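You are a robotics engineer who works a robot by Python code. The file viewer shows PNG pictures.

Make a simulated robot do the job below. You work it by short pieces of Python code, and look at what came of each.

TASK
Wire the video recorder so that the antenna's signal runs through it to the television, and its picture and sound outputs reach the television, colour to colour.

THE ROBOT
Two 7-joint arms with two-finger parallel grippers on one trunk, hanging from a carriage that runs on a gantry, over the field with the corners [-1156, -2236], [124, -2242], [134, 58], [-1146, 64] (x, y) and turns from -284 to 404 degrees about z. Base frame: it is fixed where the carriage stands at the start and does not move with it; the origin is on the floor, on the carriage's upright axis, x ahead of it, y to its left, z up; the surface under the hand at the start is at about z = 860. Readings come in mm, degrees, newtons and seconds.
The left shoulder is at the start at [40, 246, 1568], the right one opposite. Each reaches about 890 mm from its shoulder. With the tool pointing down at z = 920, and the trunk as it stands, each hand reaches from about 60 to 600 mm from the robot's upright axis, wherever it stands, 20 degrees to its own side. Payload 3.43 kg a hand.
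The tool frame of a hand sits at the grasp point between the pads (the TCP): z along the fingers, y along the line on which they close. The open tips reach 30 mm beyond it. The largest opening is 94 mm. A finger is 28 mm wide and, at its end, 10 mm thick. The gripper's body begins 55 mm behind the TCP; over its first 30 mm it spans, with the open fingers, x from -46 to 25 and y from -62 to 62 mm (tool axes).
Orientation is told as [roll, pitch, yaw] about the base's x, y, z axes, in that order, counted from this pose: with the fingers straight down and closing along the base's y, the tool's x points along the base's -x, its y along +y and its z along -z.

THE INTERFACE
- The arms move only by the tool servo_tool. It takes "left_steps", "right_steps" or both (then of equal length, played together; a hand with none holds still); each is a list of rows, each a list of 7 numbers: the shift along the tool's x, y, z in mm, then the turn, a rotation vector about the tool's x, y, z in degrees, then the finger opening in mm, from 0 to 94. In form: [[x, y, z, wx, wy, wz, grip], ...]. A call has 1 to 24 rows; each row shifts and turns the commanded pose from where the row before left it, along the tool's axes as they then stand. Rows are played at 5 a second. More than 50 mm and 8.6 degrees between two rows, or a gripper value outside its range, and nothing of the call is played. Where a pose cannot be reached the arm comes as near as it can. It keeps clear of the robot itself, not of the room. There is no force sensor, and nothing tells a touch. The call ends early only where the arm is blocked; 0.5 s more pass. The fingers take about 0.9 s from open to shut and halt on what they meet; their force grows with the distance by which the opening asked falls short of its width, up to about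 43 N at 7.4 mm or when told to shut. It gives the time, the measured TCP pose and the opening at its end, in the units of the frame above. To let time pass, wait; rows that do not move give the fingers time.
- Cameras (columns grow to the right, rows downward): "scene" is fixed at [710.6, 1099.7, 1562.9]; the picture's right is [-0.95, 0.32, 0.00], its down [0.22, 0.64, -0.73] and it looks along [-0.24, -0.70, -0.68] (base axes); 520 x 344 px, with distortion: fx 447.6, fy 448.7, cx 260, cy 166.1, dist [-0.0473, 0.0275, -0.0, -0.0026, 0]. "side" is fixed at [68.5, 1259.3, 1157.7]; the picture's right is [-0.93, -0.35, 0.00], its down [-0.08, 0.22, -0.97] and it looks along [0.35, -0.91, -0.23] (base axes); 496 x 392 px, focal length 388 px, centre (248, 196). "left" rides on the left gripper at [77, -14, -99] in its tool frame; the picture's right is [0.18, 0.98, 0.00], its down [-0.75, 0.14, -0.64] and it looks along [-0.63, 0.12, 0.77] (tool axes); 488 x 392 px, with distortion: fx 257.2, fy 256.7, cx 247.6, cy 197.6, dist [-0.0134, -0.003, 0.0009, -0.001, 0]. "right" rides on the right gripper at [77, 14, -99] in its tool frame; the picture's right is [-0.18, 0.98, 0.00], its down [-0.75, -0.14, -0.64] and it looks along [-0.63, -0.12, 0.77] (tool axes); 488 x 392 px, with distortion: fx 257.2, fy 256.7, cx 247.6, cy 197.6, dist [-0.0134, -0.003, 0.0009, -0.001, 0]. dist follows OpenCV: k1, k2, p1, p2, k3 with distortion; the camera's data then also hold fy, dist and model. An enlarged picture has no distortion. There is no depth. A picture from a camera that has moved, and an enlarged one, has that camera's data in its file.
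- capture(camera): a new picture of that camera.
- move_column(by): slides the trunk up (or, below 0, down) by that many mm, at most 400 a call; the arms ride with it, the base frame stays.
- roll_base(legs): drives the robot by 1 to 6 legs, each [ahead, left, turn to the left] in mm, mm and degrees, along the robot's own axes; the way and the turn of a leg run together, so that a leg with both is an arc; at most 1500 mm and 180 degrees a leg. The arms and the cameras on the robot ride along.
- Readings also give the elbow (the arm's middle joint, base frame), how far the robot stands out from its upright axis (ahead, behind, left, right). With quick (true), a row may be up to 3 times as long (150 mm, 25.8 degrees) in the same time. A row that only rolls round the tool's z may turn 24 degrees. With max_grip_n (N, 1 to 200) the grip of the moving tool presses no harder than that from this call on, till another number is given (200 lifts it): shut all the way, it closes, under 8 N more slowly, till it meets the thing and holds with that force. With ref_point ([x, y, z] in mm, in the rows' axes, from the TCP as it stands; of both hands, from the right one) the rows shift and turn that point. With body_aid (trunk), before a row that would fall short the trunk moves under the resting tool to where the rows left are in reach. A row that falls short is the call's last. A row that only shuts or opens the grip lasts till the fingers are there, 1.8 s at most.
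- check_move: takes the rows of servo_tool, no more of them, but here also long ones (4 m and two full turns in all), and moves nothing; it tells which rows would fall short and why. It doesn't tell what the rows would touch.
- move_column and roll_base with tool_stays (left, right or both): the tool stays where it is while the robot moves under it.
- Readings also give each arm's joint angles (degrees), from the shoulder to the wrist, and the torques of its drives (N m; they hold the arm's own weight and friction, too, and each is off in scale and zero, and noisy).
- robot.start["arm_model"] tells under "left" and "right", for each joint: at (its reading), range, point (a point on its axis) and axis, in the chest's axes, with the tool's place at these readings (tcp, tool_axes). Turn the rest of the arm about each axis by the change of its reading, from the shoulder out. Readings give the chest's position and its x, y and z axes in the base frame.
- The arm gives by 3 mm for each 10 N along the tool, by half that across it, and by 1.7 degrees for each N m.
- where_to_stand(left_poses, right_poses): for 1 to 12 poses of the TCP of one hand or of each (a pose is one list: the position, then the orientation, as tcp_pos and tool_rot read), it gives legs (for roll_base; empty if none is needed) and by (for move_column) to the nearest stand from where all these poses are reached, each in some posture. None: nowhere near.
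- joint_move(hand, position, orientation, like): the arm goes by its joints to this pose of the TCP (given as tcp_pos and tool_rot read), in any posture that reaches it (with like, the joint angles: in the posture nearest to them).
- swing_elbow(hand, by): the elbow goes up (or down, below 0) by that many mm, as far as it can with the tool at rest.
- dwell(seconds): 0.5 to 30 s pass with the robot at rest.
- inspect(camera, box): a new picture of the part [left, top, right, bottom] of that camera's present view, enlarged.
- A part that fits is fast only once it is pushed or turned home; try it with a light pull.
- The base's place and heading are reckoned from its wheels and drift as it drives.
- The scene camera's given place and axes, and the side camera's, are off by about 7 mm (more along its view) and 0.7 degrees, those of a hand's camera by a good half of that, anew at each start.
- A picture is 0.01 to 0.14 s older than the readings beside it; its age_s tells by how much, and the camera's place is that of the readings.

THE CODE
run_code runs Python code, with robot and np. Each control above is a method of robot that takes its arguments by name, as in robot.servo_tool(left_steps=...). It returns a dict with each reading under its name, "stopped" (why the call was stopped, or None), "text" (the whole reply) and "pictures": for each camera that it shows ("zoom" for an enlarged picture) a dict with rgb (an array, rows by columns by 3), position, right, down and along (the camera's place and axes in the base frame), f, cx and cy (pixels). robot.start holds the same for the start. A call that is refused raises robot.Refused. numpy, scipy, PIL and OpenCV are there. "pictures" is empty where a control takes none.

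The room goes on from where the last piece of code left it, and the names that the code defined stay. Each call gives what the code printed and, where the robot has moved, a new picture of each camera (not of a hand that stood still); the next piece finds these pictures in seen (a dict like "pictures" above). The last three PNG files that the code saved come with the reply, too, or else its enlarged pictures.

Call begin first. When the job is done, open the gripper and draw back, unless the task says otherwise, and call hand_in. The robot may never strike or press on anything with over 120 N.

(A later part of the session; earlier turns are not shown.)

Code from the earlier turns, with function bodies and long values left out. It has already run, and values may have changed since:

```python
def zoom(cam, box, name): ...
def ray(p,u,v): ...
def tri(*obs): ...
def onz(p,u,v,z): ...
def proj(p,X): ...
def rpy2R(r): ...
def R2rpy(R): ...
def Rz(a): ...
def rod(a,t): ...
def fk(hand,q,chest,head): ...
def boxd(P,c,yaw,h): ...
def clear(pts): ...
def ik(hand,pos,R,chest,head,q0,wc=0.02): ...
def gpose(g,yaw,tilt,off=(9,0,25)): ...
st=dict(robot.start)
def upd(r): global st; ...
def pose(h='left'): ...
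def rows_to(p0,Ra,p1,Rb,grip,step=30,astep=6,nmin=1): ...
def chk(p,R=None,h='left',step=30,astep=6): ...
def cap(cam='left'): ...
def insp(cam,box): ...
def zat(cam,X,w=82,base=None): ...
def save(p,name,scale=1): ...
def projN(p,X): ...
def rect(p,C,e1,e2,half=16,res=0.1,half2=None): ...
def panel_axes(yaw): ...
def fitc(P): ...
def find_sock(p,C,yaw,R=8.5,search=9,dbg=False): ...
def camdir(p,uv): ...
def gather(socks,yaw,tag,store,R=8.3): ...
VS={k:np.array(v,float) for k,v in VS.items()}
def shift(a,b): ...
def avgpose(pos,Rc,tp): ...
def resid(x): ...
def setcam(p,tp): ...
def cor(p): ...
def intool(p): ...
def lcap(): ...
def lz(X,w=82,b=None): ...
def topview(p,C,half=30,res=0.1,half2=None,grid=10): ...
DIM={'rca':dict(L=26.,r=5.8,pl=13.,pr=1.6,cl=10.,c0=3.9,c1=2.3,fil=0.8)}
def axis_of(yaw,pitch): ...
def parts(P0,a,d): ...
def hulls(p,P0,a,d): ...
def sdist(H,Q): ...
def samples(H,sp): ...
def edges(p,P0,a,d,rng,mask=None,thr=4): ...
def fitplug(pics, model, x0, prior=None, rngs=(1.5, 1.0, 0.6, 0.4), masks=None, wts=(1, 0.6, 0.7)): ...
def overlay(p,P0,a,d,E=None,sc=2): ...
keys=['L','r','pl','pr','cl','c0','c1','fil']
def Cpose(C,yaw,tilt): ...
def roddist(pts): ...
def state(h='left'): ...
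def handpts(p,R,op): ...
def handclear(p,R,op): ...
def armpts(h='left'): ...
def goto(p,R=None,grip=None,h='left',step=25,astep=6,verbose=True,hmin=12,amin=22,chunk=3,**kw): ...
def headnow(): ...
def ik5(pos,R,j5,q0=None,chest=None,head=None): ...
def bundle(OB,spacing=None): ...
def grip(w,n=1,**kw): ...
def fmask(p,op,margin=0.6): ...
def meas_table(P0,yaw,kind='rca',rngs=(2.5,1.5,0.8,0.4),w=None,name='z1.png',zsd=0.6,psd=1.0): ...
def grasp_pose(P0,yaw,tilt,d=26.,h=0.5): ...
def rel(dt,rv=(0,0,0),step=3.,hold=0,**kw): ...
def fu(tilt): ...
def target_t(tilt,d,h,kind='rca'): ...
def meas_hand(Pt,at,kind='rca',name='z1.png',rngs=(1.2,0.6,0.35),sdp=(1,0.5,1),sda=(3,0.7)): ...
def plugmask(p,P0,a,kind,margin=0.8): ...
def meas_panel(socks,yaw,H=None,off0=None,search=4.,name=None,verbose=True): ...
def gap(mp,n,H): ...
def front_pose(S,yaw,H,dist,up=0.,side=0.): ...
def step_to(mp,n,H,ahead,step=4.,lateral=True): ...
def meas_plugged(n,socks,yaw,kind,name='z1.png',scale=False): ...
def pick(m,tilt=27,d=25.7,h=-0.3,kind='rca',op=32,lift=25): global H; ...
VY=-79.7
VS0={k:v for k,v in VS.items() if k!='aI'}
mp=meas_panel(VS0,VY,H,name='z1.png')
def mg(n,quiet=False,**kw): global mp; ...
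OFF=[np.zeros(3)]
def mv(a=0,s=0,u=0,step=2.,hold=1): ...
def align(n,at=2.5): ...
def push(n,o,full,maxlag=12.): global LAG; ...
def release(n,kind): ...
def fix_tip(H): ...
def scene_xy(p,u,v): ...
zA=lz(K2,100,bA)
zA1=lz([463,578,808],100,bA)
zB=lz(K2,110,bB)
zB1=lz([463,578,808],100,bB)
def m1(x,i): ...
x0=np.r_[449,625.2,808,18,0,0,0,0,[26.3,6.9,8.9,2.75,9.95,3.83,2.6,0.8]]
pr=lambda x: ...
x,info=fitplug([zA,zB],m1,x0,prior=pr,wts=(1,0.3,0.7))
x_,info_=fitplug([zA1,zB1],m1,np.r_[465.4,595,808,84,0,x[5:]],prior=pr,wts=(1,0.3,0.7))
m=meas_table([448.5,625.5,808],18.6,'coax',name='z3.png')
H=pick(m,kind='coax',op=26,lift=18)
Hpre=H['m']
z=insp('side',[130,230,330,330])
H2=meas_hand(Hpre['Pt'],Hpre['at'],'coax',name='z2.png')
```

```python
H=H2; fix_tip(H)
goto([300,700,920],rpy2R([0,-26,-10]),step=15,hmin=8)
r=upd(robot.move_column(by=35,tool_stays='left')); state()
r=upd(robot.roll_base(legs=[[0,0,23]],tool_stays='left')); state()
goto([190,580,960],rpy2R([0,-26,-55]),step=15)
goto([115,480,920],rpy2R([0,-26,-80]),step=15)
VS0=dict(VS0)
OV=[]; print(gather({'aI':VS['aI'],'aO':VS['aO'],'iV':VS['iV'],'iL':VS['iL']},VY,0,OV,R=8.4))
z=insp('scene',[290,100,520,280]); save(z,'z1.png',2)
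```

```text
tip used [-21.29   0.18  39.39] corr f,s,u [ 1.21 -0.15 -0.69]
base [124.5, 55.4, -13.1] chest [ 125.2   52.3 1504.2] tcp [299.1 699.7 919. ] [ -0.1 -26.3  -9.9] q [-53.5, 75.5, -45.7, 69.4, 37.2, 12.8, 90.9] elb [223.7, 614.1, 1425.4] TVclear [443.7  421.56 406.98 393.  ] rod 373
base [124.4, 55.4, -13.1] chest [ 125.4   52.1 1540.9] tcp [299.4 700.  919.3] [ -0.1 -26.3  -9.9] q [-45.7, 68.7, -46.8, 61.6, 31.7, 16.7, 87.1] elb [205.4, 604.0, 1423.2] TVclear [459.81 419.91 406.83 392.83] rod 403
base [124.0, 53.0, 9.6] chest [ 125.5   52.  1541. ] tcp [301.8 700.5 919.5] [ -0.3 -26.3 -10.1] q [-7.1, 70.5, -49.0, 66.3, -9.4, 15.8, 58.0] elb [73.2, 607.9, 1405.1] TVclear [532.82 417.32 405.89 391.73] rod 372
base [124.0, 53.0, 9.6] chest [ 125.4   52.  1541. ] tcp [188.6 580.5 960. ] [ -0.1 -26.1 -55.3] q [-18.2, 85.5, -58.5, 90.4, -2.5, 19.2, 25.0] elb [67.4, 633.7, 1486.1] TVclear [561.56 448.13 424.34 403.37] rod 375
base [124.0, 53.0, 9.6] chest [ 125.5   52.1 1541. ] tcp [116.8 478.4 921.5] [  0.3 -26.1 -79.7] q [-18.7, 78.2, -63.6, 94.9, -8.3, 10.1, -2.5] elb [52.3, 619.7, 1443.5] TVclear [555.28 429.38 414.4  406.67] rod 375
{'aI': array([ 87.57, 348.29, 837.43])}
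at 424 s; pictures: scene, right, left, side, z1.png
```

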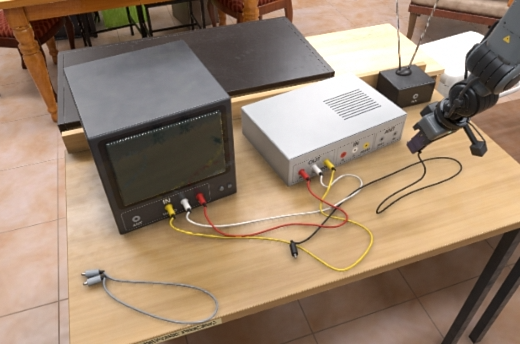

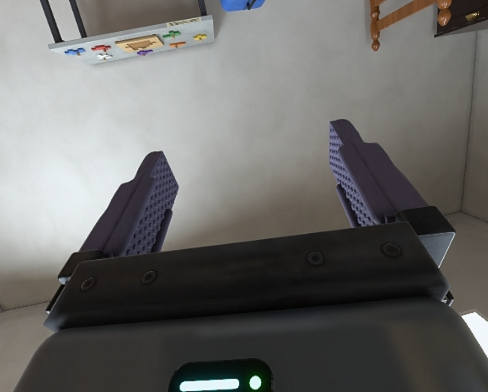

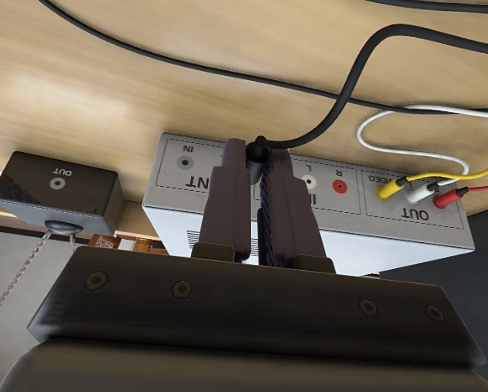

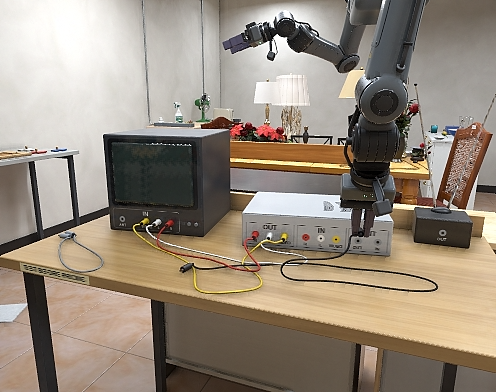

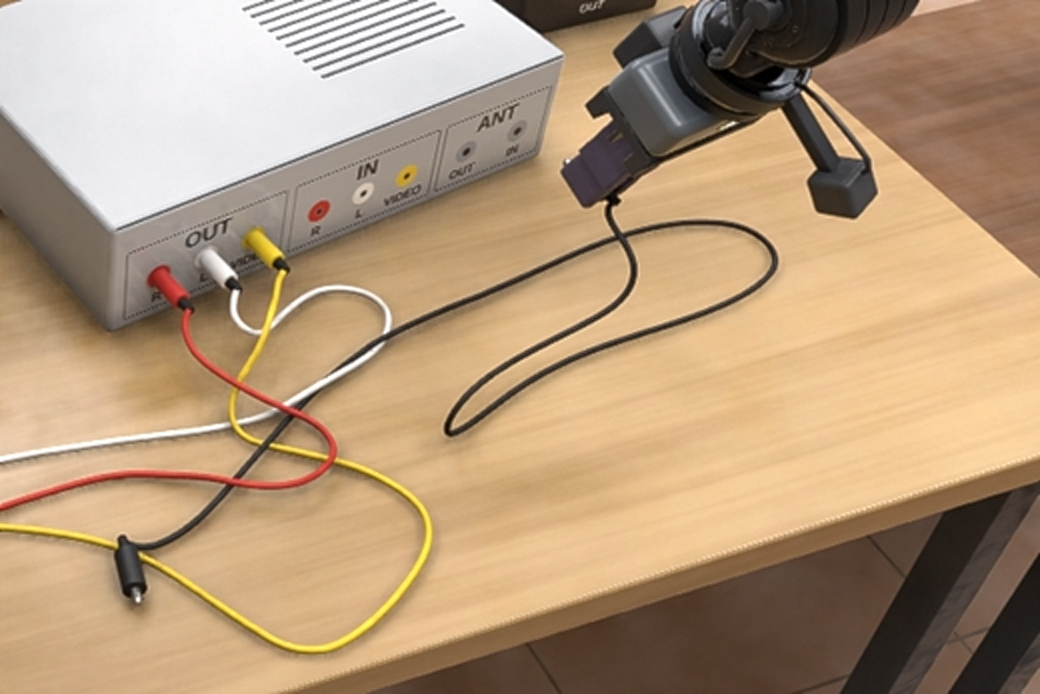

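```python
goto(*front_pose(VS['aO'],VY,H,22,side=12),step=12)
CUR=(VS0,VY); OFF[0]=np.zeros(3); mg('aO',name='z1.png',search=6)
off=mp['W']['aO']-VS['aO']; dirv=(mp['W']['aO']-mp['W']['iV']); dirv/=np.linalg.norm(dirv)
z=lz(mp['W']['aO']+42*dirv,82,mp['b']); o=find_sock(z,mp['W']['aO']+42*dirv,VY,R=8.56,search=4); print(o,(o['X']-mp['W']['aO'])@dirv,(o['X']-mp['W']['aO'])[2])
H2=meas_hand(H['Pt'],H['at'],'coax',name='z2.png')
```

```text
base [124.0, 52.9, 9.6] chest [ 125.4   51.9 1541. ] tcp [105.7 411.  860.8] [  0.  -25.5 -80. ] q [-17.4, 65.3, -65.1, 88.6, -9.1, 3.2, -7.1] elb [35.0, 588.4, 1378.3] TVclear [537.   408.27 401.08 397.9 ] rod 347
  gap [ 22.89 -13.2    2.73] ang [ 0.25 -0.06] off [-1.03 -0.2   0.59] tq2,6 13.26 0.3
{'X': array([ 84.02, 347.53, 836.62]), 'r': np.float64(8.540507860769829), 'ok': np.float64(0.8111111111111111), 'e': np.float64(0.027062227008035934), 'score': 21.651670455932617, 'uv': array([220.49, 190.36])} 45.10608353515485 -0.04486003439626529
in hand [-12.32   0.1   34.52  25.74   0.2 ] n 56 med 0.034 sd [0.53 0.23 0.66 0.61 0.43] tip [-20.47   0.13  38.45] open 12.1
at 427 s; pictures: scene, left, side, z1.png, z2.png
```

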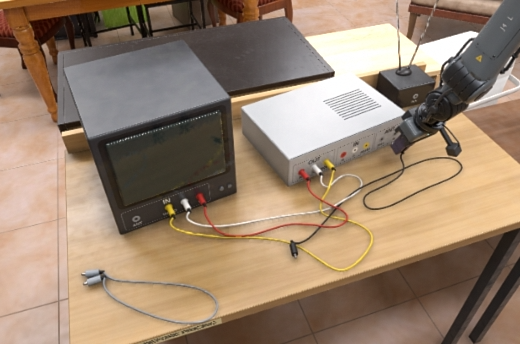

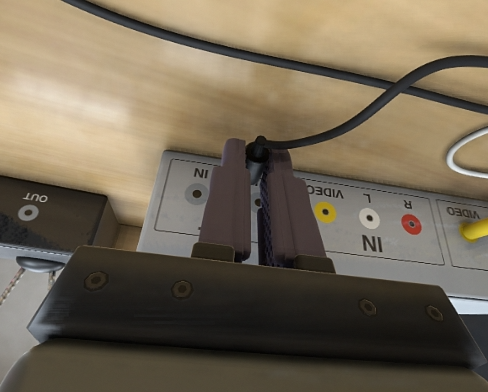

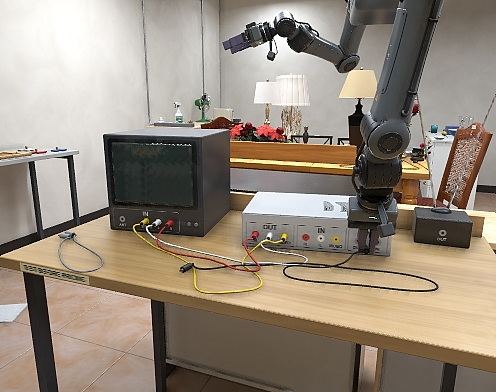

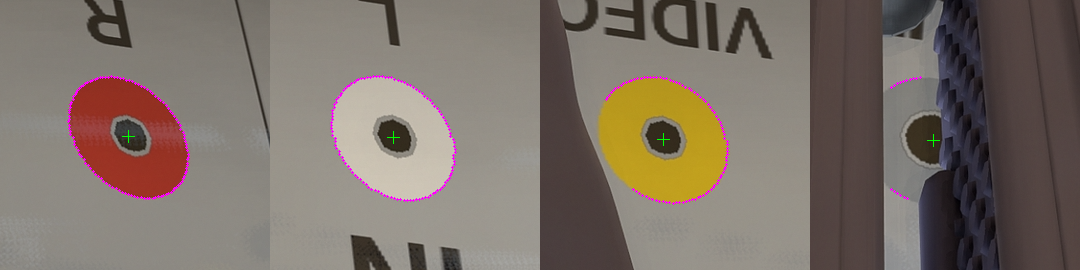

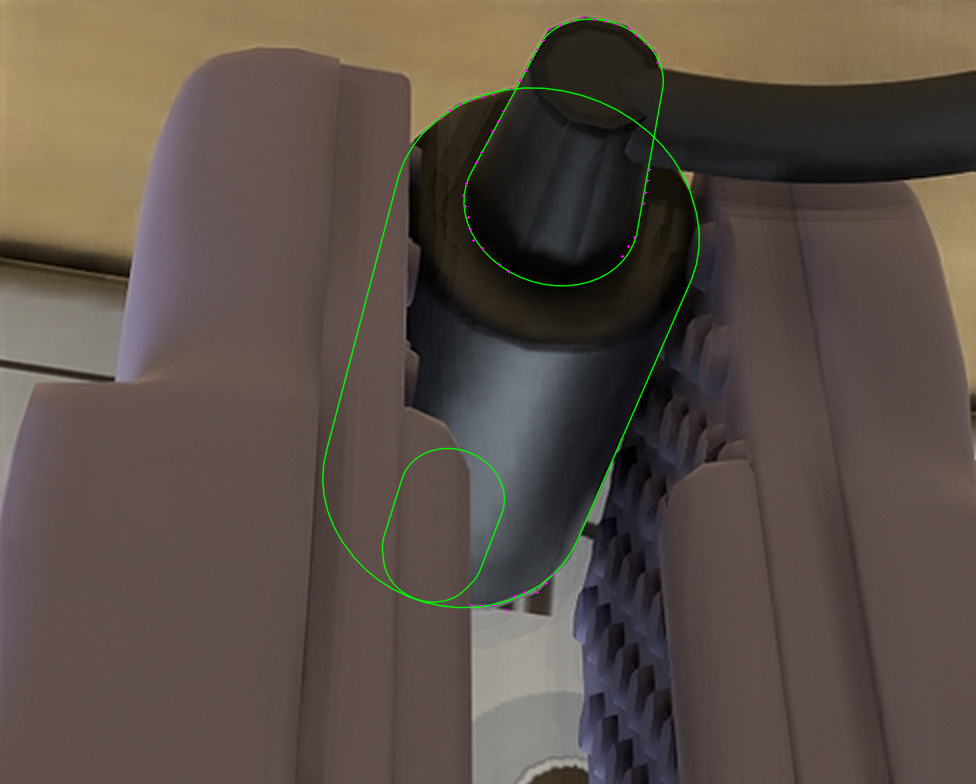

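```python
dirv=(VS['aO']-VS['oR']); dirv[2]=0; dirv/=np.linalg.norm(dirv)
VS['aI']=VS['aO']+45.05*dirv; VS0['aI']=VS['aI']
H['tip']=H['tip']+np.array([0.02,0,0.1])
o=align('aO'); ok=push('aO',o,9.05)
H2=meas_hand(H['Pt'],H['at'],'coax',name='z2.png')
```

```text
gap [ 22.86 -13.16   2.86] ang [ 0.27 -0.06] off [-1.06 -0.21  0.59] tq2,6 13.26 0.3
  gap [ 6.65  0.99 -1.16] ang [ 0.31 -0.05] off [-0.55  0.86  0.33] tq2,6 13.04 0.38
  gap [ 3.02 -0.04  0.17] ang [ 0.25 -0.02] off [-0.3   0.66  1.08] tq2,6 11.94 0.29
cmd 2.0  gap [ 1.82 -0.5   0.35] ang [ 0.28 -0.01] off [-1.1   0.35  0.23] tq2,6 12.2 0.37
cmd 1.0  gap [ 0.1  -0.11 -0.75] ang [ 0.29 -0.02] off [-0.73  0.15  0.56] tq2,6 12.92 0.29
cmd 0.0  gap [-0.43 -0.28  0.31] ang [ 0.23 -0.02] off [-0.73 -0.14  0.77] tq2,6 12.24 0.3
cmd -1.0  gap [-0.66 -0.16  0.14] ang [ 0.3  -0.28] off [-0.73 -0.1   0.92] tq2,6 11.3 0.8
cmd -2.0  gap [-1.8  -0.16  0.22] ang [ 0.3  -0.17] off [ 0.47 -0.37  0.51] tq2,6 11.45 0.84
cmd -3.5  gap [-2.31 -0.15  0.17] ang [ 0.34 -0.28] off [-0.44  0.28  0.58] tq2,6 10.61 0.85
cmd -5.0  gap [-2.65 -0.16  0.14] ang [ 0.33 -0.46] off [ 0.   -0.18  0.08] tq2,6 10.34 1.23
cmd -6.5  gap [-3.12 -0.16  0.13] ang [ 0.38 -0.65] off [-0.65  0.52  0.69] tq2,6 9.09 1.44
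cmd -8.0  gap [-3.34 -0.16  0.12] ang [ 0.36 -0.75] off [-0.67  0.56  0.7 ] tq2,6 8.8 1.7
cmd -9.5  gap [-4.46 -0.14  0.15] ang [ 0.39 -0.82] off [-0.31  0.3  -0.72] tq2,6 7.15 1.6
cmd -11.0  gap [-4.73 -0.14  0.13] ang [ 0.41 -0.94] off [-0.01  0.71  0.78] tq2,6 6.9 2.08
cmd -12.5  gap [-5.36 -0.19  0.13] ang [ 0.38 -1.17] off [ 0.2   0.72 -0.02] tq2,6 6.2 2.32
cmd -14.0  gap [-5.87 -0.16  0.13] ang [ 0.4  -1.27] off [-0.55  0.1  -0.01] tq2,6 5.27 2.57
cmd -15.5  gap [-6.   -0.16  0.11] ang [ 0.43 -1.34] off [-0.54  0.21 -0.02] tq2,6 4.92 2.63
cmd -17.0  gap [-9.78 -0.2   0.17] ang [ 0.41 -1.16] off [ 0.34  0.47 -0.63] tq2,6 5.71 2.57
cmd -18.5  gap [-9.86 -0.17  0.21] ang [ 0.39 -1.24] off [ 0.38  0.48 -0.65] tq2,6 4.98 2.65
cmd -20.0  gap [-9.86 -0.17  0.22] ang [ 0.4  -1.44] off [-0.83  0.23  0.16] tq2,6 3.78 2.99
HOME
in hand [-12.09   0.06  34.43  26.38   0.18] n 59 med 0.038 sd [0.52 0.23 0.65 0.57 0.42] tip [-20.2    0.09  38.45] open 12.1
at 438 s; pictures: scene, left, side, z2.png
```

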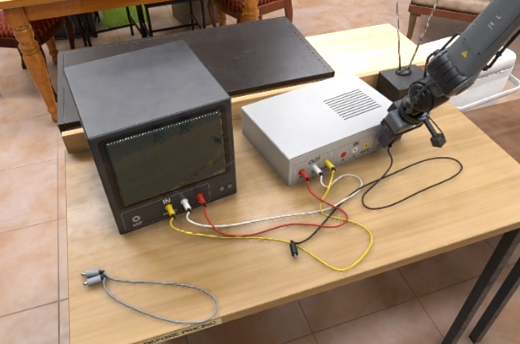

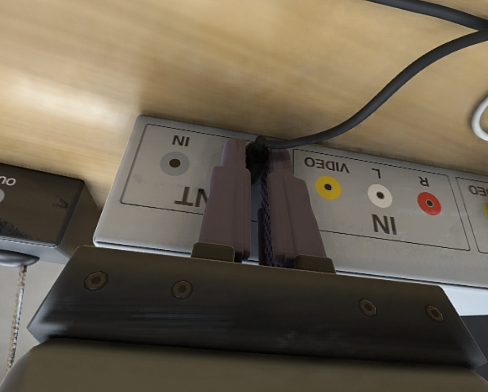

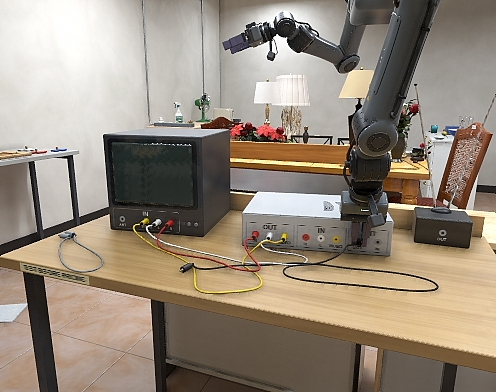

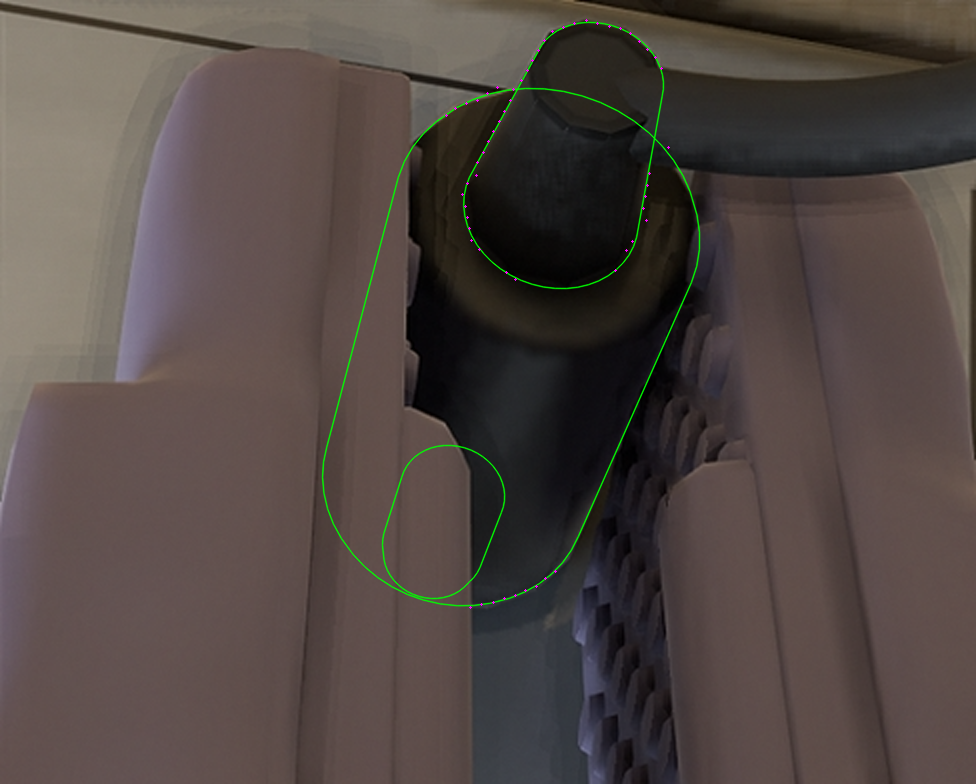

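```python
release('aO','coax'); meas_plugged('aO',VS0,VY,'coax')
goto([40,430,930],rpy2R([0,-27,-88]),grip=90)
goto([-55,330,890],rpy2R([0,-27,-90]))
b=lcap(); zAn=lz([-60,218,836],200,b); save(zAn,'z2.png',2)
```

```text
gap [-9.89 -0.17  0.1 ] ang [ 0.34 -0.44] off [-1.43  0.68  0.27] tq2,6 10.55 1.23
  gap [-9.88 -0.17  0.04] ang [ 0.36 -0.15] off [-0.12  0.71 -0.22] tq2,6 12.2 0.81
aO body gap to panel, side, up, yaw, pitch [-0.76  0.18 -0.01 -0.11 -0.34] 143 med 0.049 [0.26 0.07 0.14 0.18 0.37]
base [124.1, 53.0, 9.6] chest [ 125.7   52.1 1540.2] tcp [ 38.4 429.8 930. ] [ -0.2 -27.2 -87.7] q [-25.6, 78.3, -67.8, 99.8, -2.2, 6.1, -12.5] elb [35.8, 617.8, 1448.5] TVclear [558.43 472.68 462.63 460.69] rod 362
base [124.0, 53.0, 9.6] chest [ 125.7   52.3 1540.2] tcp [-55.1 332.  890.8] [  0.4 -27.  -90.1] q [-32.4, 63.3, -73.0, 93.3, 7.6, -0.6, -23.4] elb [-11.1, 575.7, 1387.3] TVclear [555.06 536.39 535.99 540.79] rod 281
at 448 s; pictures: scene, left, side, z1.png, z2.png
```

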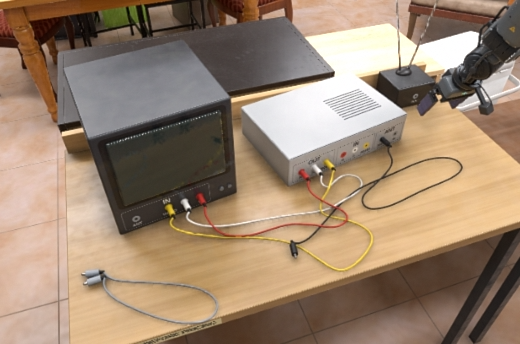

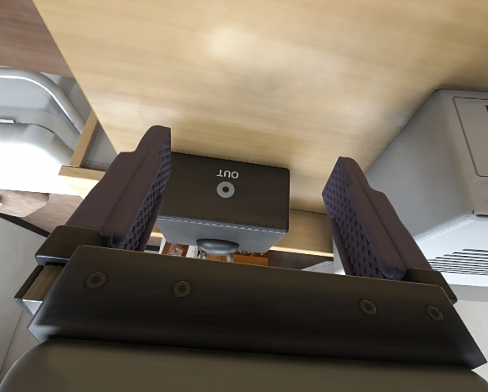

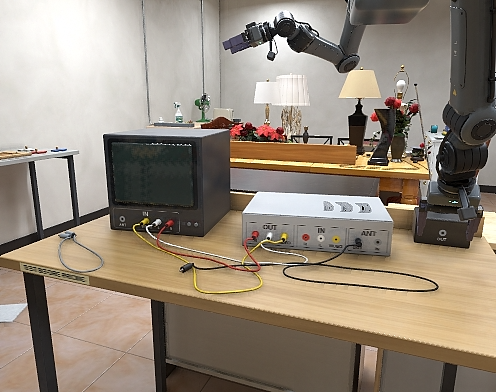

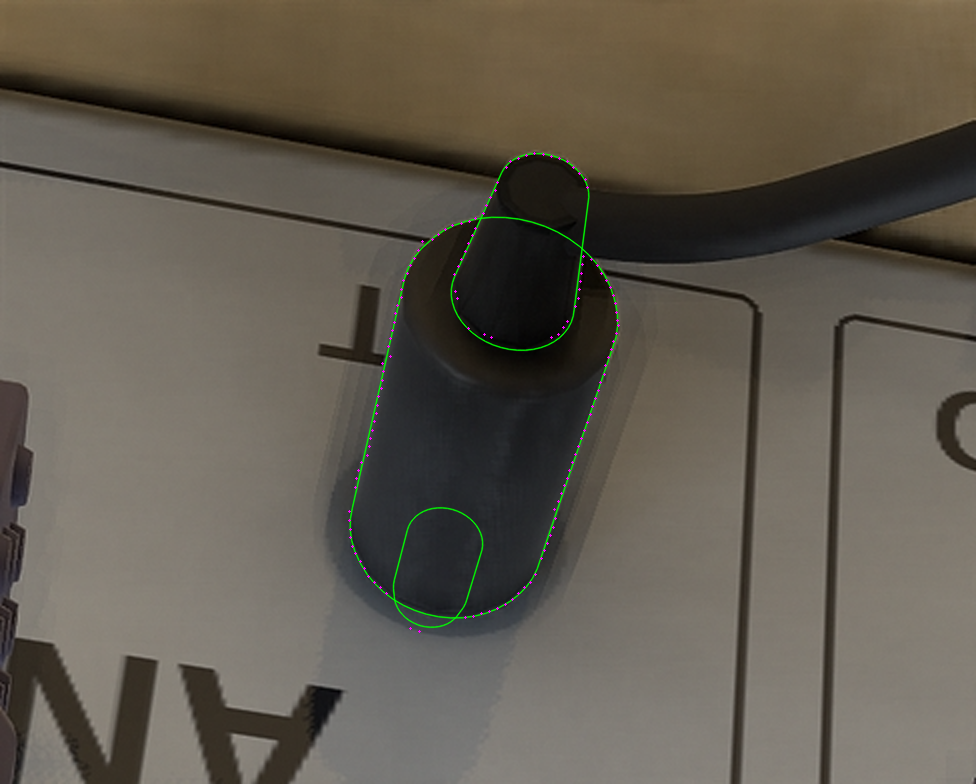

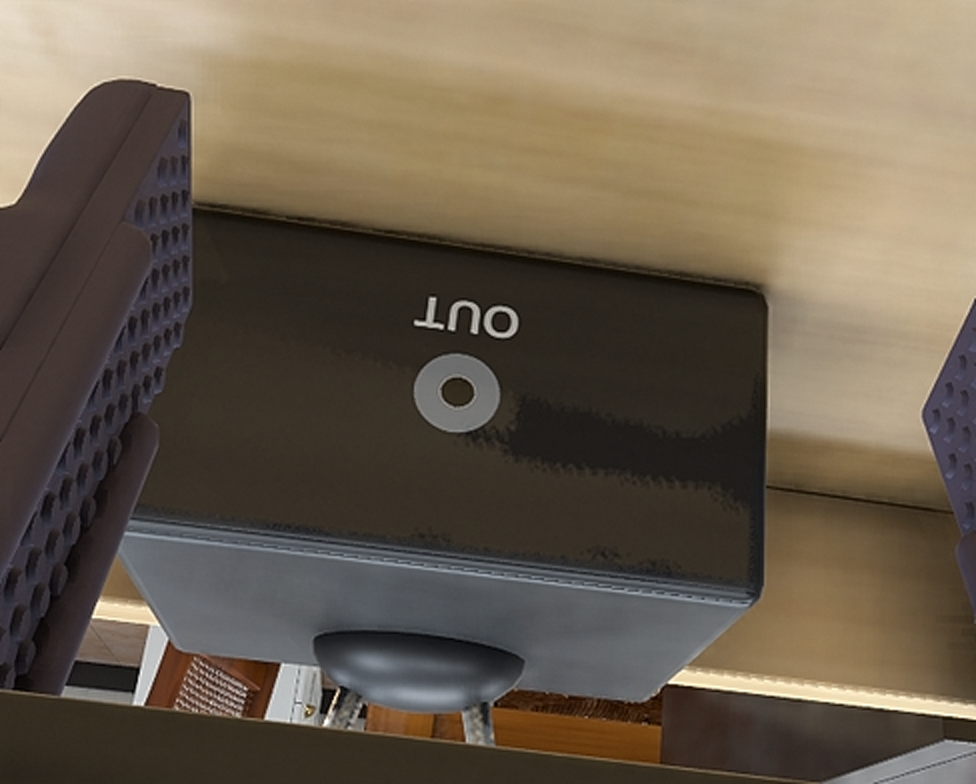

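```python
a1=onz(zAn,195/2,205/2,801); a2=onz(zAn,755/2,286/2,801); d=a2-a1; print(a1,a2,np.degrees(np.arctan2(d[1],d[0])))
for zz in (868,871):
    b1=onz(zAn,135/2,521/2,zz); b2=onz(zAn,745/2,591/2,zz); d=b2-b1; print(b1,b2,np.degrees(np.arctan2(d[1],d[0])))
print('ring',onz(zAn,457/2,393/2,836.2),'rail',onz(zAn,770/2,487/2,801),onz(zAn,945/2,510/2,801))
AY=np.degrees(np.arctan2((a2-a1)[1],(a2-a1)[0]))-90
AS={'an':onz(zAn,457/2,393/2,836.2)}; OA=[]
print(gather(AS,AY,0,OA,R=8.56))
goto([-62,285,880],rpy2R([0,-27,AY])); print(gather(AS,AY,1,OA,R=8.56)); bA1=lcap(); zA1=lz(AS['an'],230,bA1)
goto([-30,290,885],rpy2R([0,-27,AY-20])); print(gather(AS,AY,2,OA,R=8.56))
goto([-90,295,885],rpy2R([0,-27,AY+22])); print(gather(AS,AY,3,OA,R=8.56))
print(bundle(OA))
f,e1,e2=panel_axes(AY); save(rect(zA1,AS['an'],e1,e2,65,0.14,45),'z1.png')
```

```text
[-123.95  213.5   801.  ] [ -4.52 215.99 801.  ] 1.1954574183241335
[-123.01  206.72  868.  ] [ -3.74 210.93 868.  ] 2.0257851088729755
[-120.93  216.57  871.  ] [ -6.64 220.61 871.  ] 2.025785108872957
ring [-65.55 216.02 836.2 ] rail [ 35.74 103.06 801.  ] [ 91.49 103.75 801.  ]
{'an': array([-62.7 , 216.08, 838.6 ])}
base [124.0, 53.0, 9.6] chest [ 124.7   52.2 1539.4] tcp [-60.9 284.2 879.3] [  0.  -26.9 -89.1] q [-31.7, 57.6, -75.4, 92.2, 9.6, -5.0, -24.4] elb [-22.7, 551.9, 1360.5] TVclear [551.93 541.4  543.46 549.46] rod 242
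{'an': array([-62.28, 216.09, 837.81])}
base [124.0, 53.0, 9.6] chest [ 124.5   52.2 1539.3] tcp [-30.1 288.9 884.2] [  -0.1  -27.2 -108.8] q [-22.3, 60.6, -77.0, 98.1, -5.3, -13.6, -34.9] elb [11.6, 568.1, 1358.4] TVclear [540.29 472.53 479.02 487.73] rod 237
{'an': array([-62.44, 216.09, 839.44])}
base [124.1, 53.0, 9.6] chest [ 124.8   52.1 1539.3] tcp [-89.7 295.9 884. ] [  0.2 -26.8 -66.8] q [-42.4, 54.1, -70.8, 86.2, 24.0, 4.0, -9.7] elb [-59.2, 529.7, 1369.5] TVclear [562.28 601.95 604.59 601.31] rod 266
{'an': array([-62.54, 216.08, 837.6 ])}
chi2 1.3688491481757927 10
[[ 0.2  -0.05 -0.03  0.   -0.01  0.02]
 [-0.14 -0.12 -0.06 -0.    0.   -0.01]
 [-0.12  0.16 -0.07  0.01  0.   -0.01]
 [ 0.06  0.01  0.15 -0.01 -0.    0.  ]]
{'an': array([-65.33, 216.5 , 836.31])}
at 453 s; pictures: scene, left, side, z1.png
```

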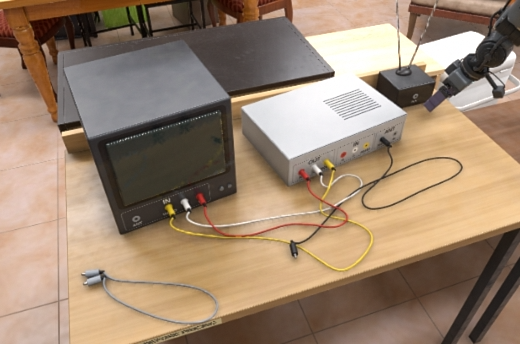

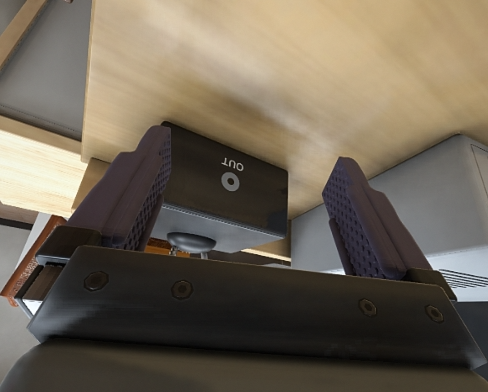

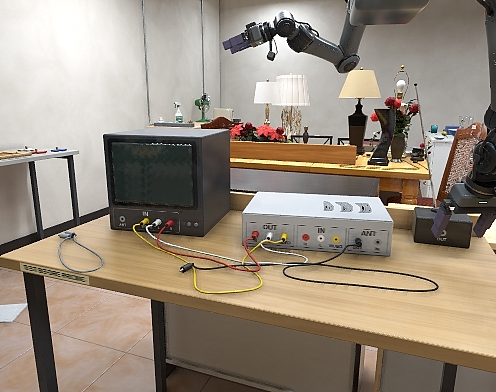

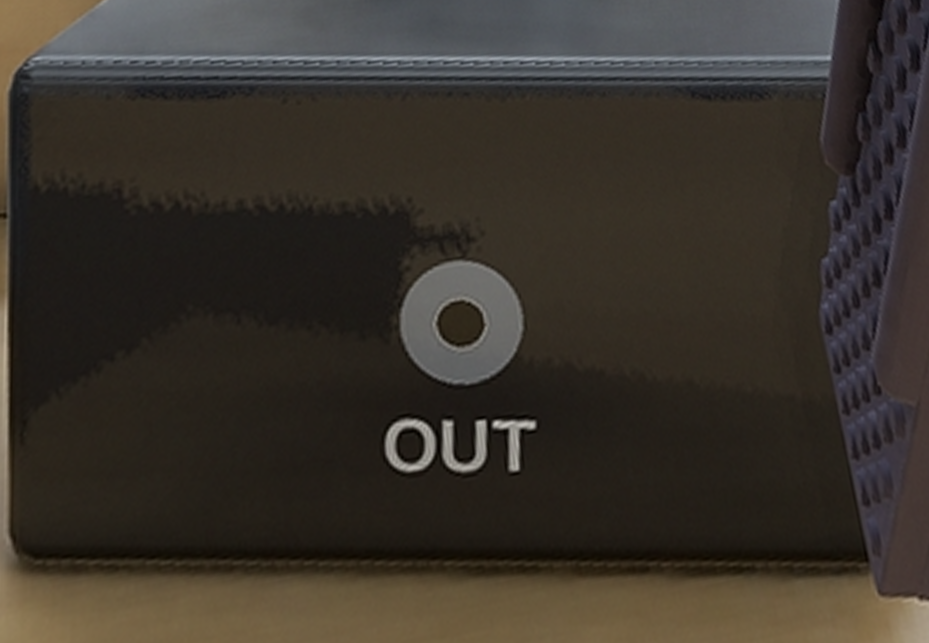

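```python
AS=bundle(OA); AY=-88.7
goto([-40,420,950],rpy2R([0,-25,-70]),grip=40)
goto([250,560,960],rpy2R([0,-20,-20]))
goto([420,570,940],rpy2R([0,-15,40]))
r=upd(robot.move_column(by=-40,tool_stays='left')); state()
goto([458,560,895],rpy2R([0,-15,78]))
b=lcap(); z=lz([463,578,808],170,b); save(topview(z,np.array([463,578,808.]),50,0.125,grid=10),'z2.png')
m=meas_table([465.5,594.8,808],82,'coax',psd=3)
```

```text
chi2 1.3688491481757927 10
[[ 0.2  -0.05 -0.03  0.   -0.01  0.02]
 [-0.14 -0.12 -0.06 -0.    0.   -0.01]
 [-0.12  0.16 -0.07  0.01  0.   -0.01]
 [ 0.06  0.01  0.15 -0.01 -0.    0.  ]]
base [124.0, 53.0, 9.6] chest [ 124.6   52.  1539.3] tcp [-41.2 418.8 951. ] [ -0.4 -25.3 -69.7] q [-43.2, 76.8, -67.8, 99.5, 21.4, 6.9, -2.2] elb [4.9, 612.0, 1457.6] TVclear [564.88 576.55 559.97 551.79] rod 351
base [124.0, 53.0, 9.6] chest [ 124.7   52.2 1539.3] tcp [250.6 559.9 961.2] [  0.6 -20.2 -20.4] q [-24.0, 83.6, -47.2, 101.3, -1.5, -6.5, 57.6] elb [60.7, 628.5, 1475.7] TVclear [559.96 394.29 352.02 333.15] rod 373
base [124.0, 53.0, 9.6] chest [ 125.5   51.8 1541.1] tcp [420.2 570.7 939.9] [  0.2 -14.7  40. ] q [2.6, 56.0, -34.4, 85.2, -39.8, -37.2, 107.9] elb [111.3, 576.0, 1336.8] TVclear [470.53 229.37 171.73 169.82] rod 357
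base [124.1, 53.0, 9.6] chest [ 125.8   52.3 1501.6] tcp [420.  571.  940.1] [  0.1 -14.7  39.7] q [1.7, 60.3, -31.6, 92.2, -46.1, -38.1, 114.5] elb [103.8, 590.1, 1318.4] TVclear [468.3  228.82 172.13 170.3 ] rod 333
base [124.0, 53.0, 9.6] chest [ 125.7   52.4 1501.6] tcp [458.2 560.3 894. ] [  0.1 -14.8  78.1] q [9.0, 41.8, -25.2, 75.1, -50.8, -54.6, 138.4] elb [153.9, 525.6, 1248.3] TVclear [376.76 161.88 103.78 109.78] rod 308
plug [466.28 596.26 807.3   79.27   1.21] n 186 med 0.029 sd [0.06 0.38 0.38 0.16 0.74] | tool [-13.71  -0.88  93.47] tilt -13.62 yawoff 1.08
at 465 s; pictures: scene, right, left, side, z2.png, z1.png
```

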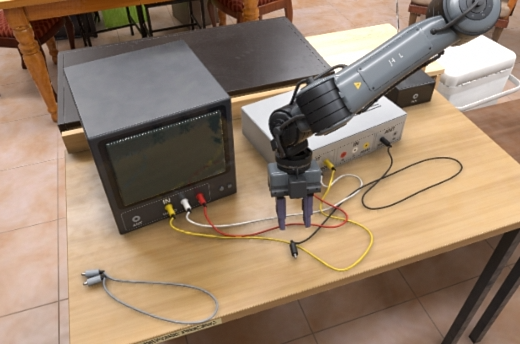

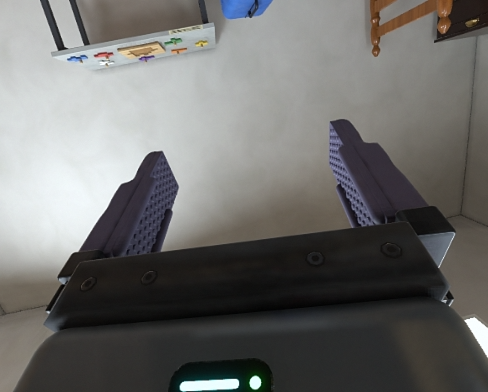

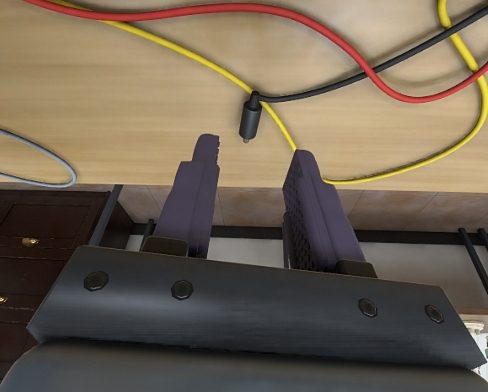

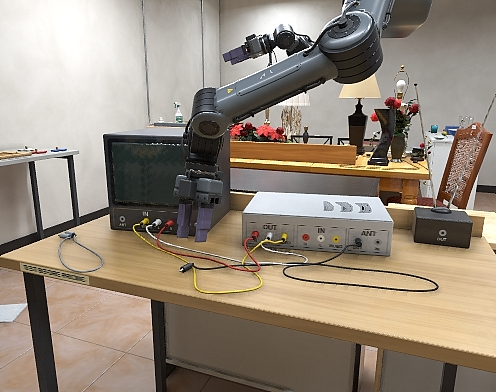

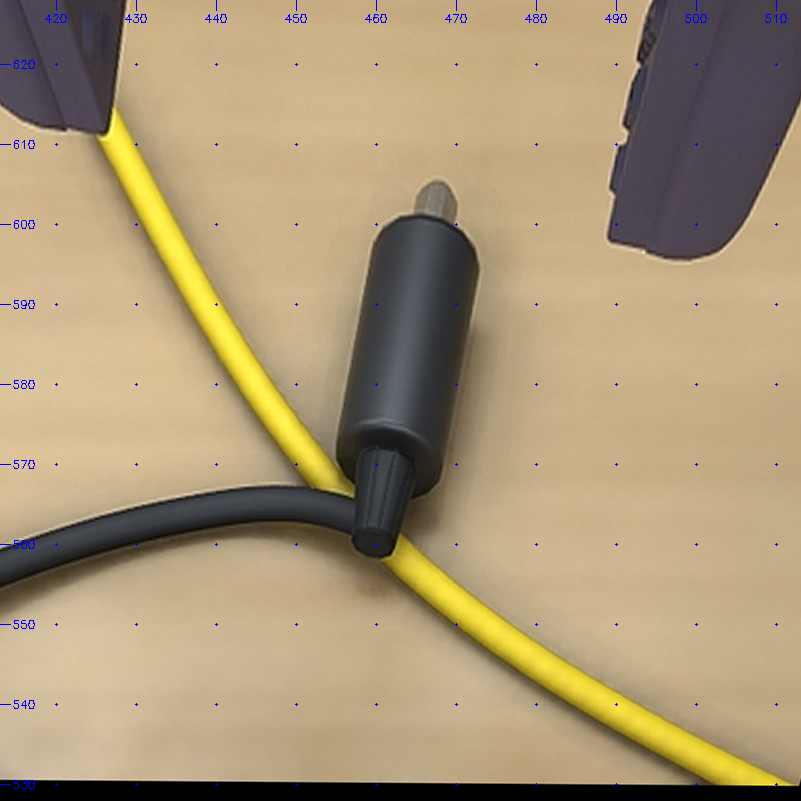

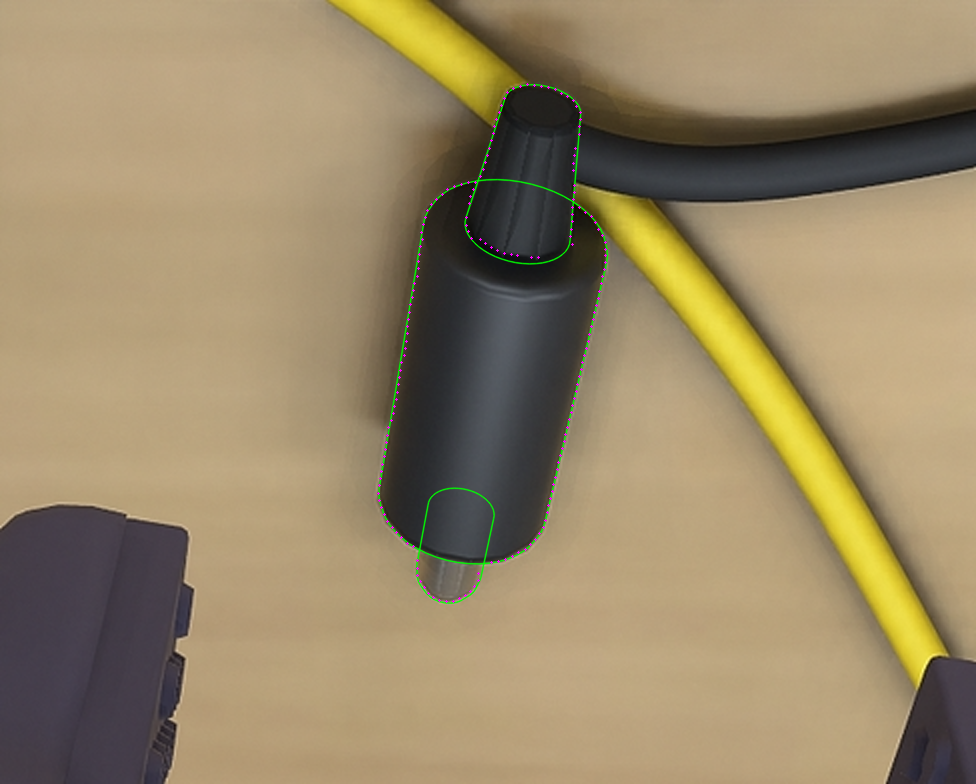

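```python
goto(*grasp_pose(m['P'],m['yaw'],2,d=24,h=14),grip=26,hmin=8,step=12)
m=meas_table(m['P'],m['yaw'],'coax',psd=3,name=None)
tg=target_t(2,24,3.6,'coax'); rel(m['Pt']-tg,hold=1)
m=meas_table(m['P'],m['yaw'],'coax',psd=3,name='z1.png'); print(m['Pt']-tg)
grip(17,1,max_grip_n=15); print(grip(0,3))
f_t,u_t=fu(2); rel(12*u_t,step=4)
b=intool(cap()); z=insp('left',[200,110,320,206]); save(z,'z2.png',2); print(st['left_opening'])
```

```text
base [124.1, 53.0, 9.6] chest [ 125.7   52.3 1501.5] tcp [464.  585.7 845.8] [-0.2 -2.2 79.4] q [18.7, 36.4, -23.5, 48.5, -52.4, -39.2, 124.8] elb [207.0, 507.4, 1246.3] TVclear [327.1  197.03 158.45 164.45] rod 310
plug [466.53 595.79 807.64  79.15   0.77] n 188 med 0.054 sd [0.07 0.25 0.33 0.21 0.74] | tool [-8.83 -0.22 38.35] tilt -1.44 yawoff -0.27
plug [466.78 595.81 808.24  79.33   0.83] n 181 med 0.045 sd [0.06 0.28 0.31 0.19 0.77] | tool [-11.92  -0.31  27.06] tilt -1.36 yawoff -0.05
[-1.82 -0.31 -0.47]
12.6
12.6
at 471 s; pictures: scene, left, side, z1.png, z2.png
```

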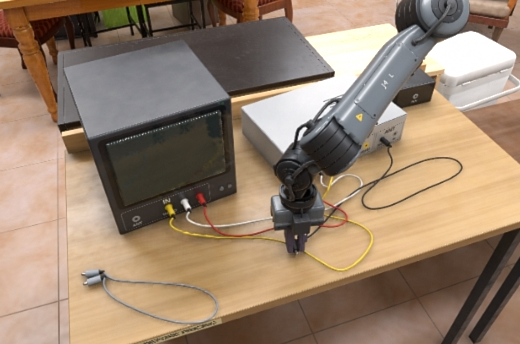

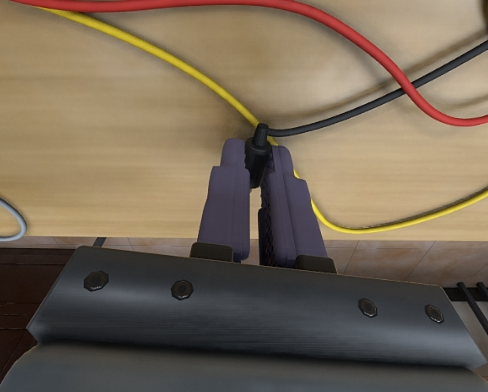

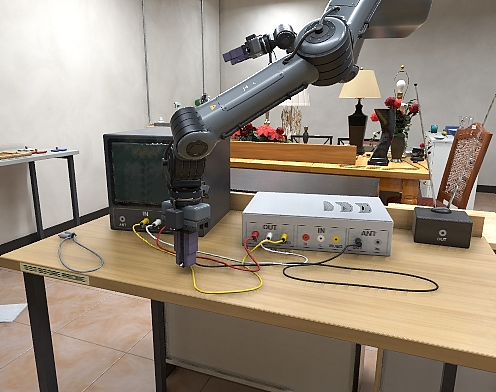

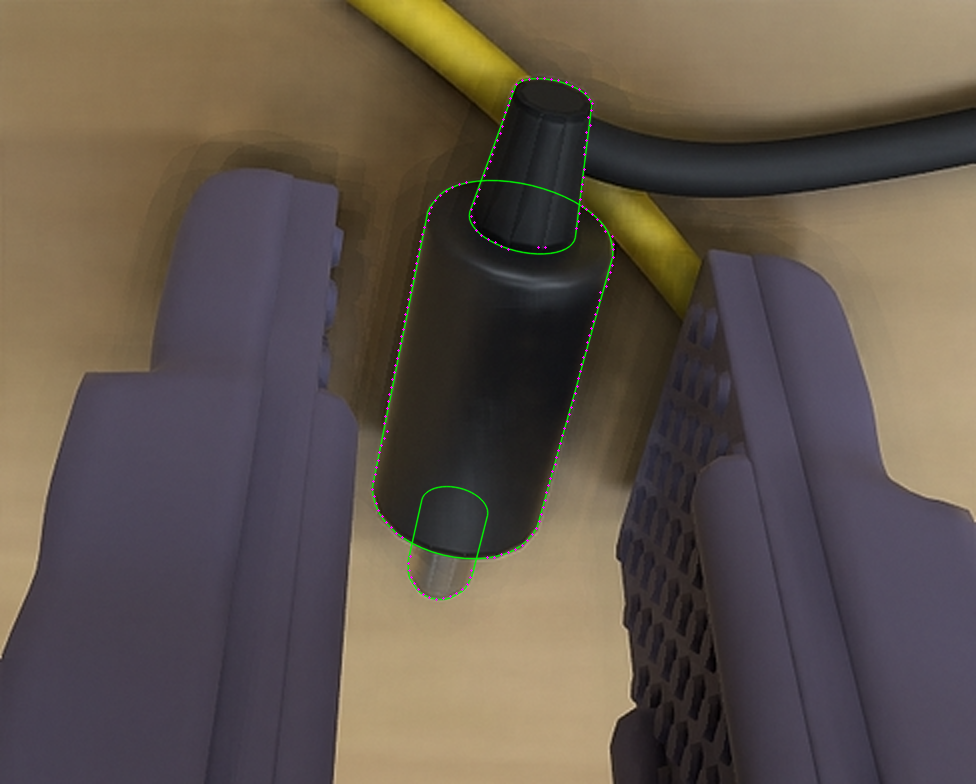

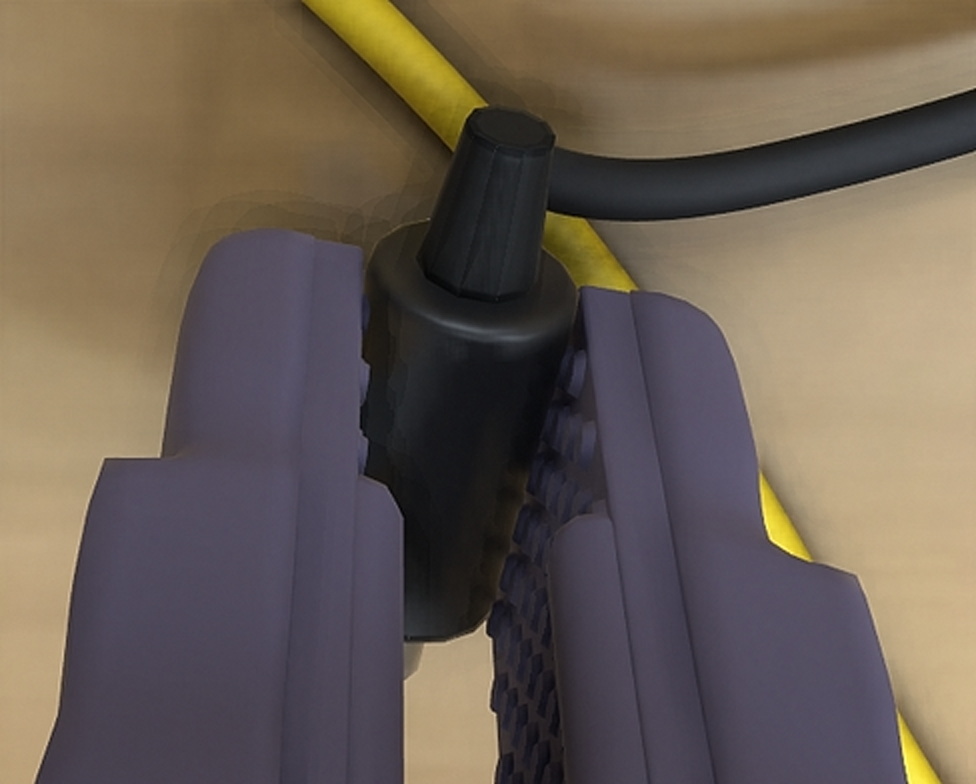

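```python
p0,R_=pose()
goto([520,595,p0[2]],rpy2R([0,-2,55]),hmin=8,step=10)
rel(-12*u_t,step=3,hold=1)
grip(17); grip(30,2,max_grip_n=200)
rel(35*u_t,step=8)
upd(robot.dwell(seconds=1))
b=lcap(); C_=np.array([520,595,808.]); z=lz(C_,170,b); save(topview(z,C_,50,0.125,grid=10),'z2.png')
```

```text
base [124.0, 53.0, 9.6] chest [ 125.6   52.2 1501.5] tcp [520.5 593.9 847.8] [ 0.1 -1.8 55.1] q [35.6, 29.9, -33.3, 24.6, -49.0, -32.6, 93.4] elb [293.9, 486.3, 1270.5] TVclear [267.5  177.12 156.82 162.82] rod 324
at 478 s; pictures: scene, left, side, z2.png
```

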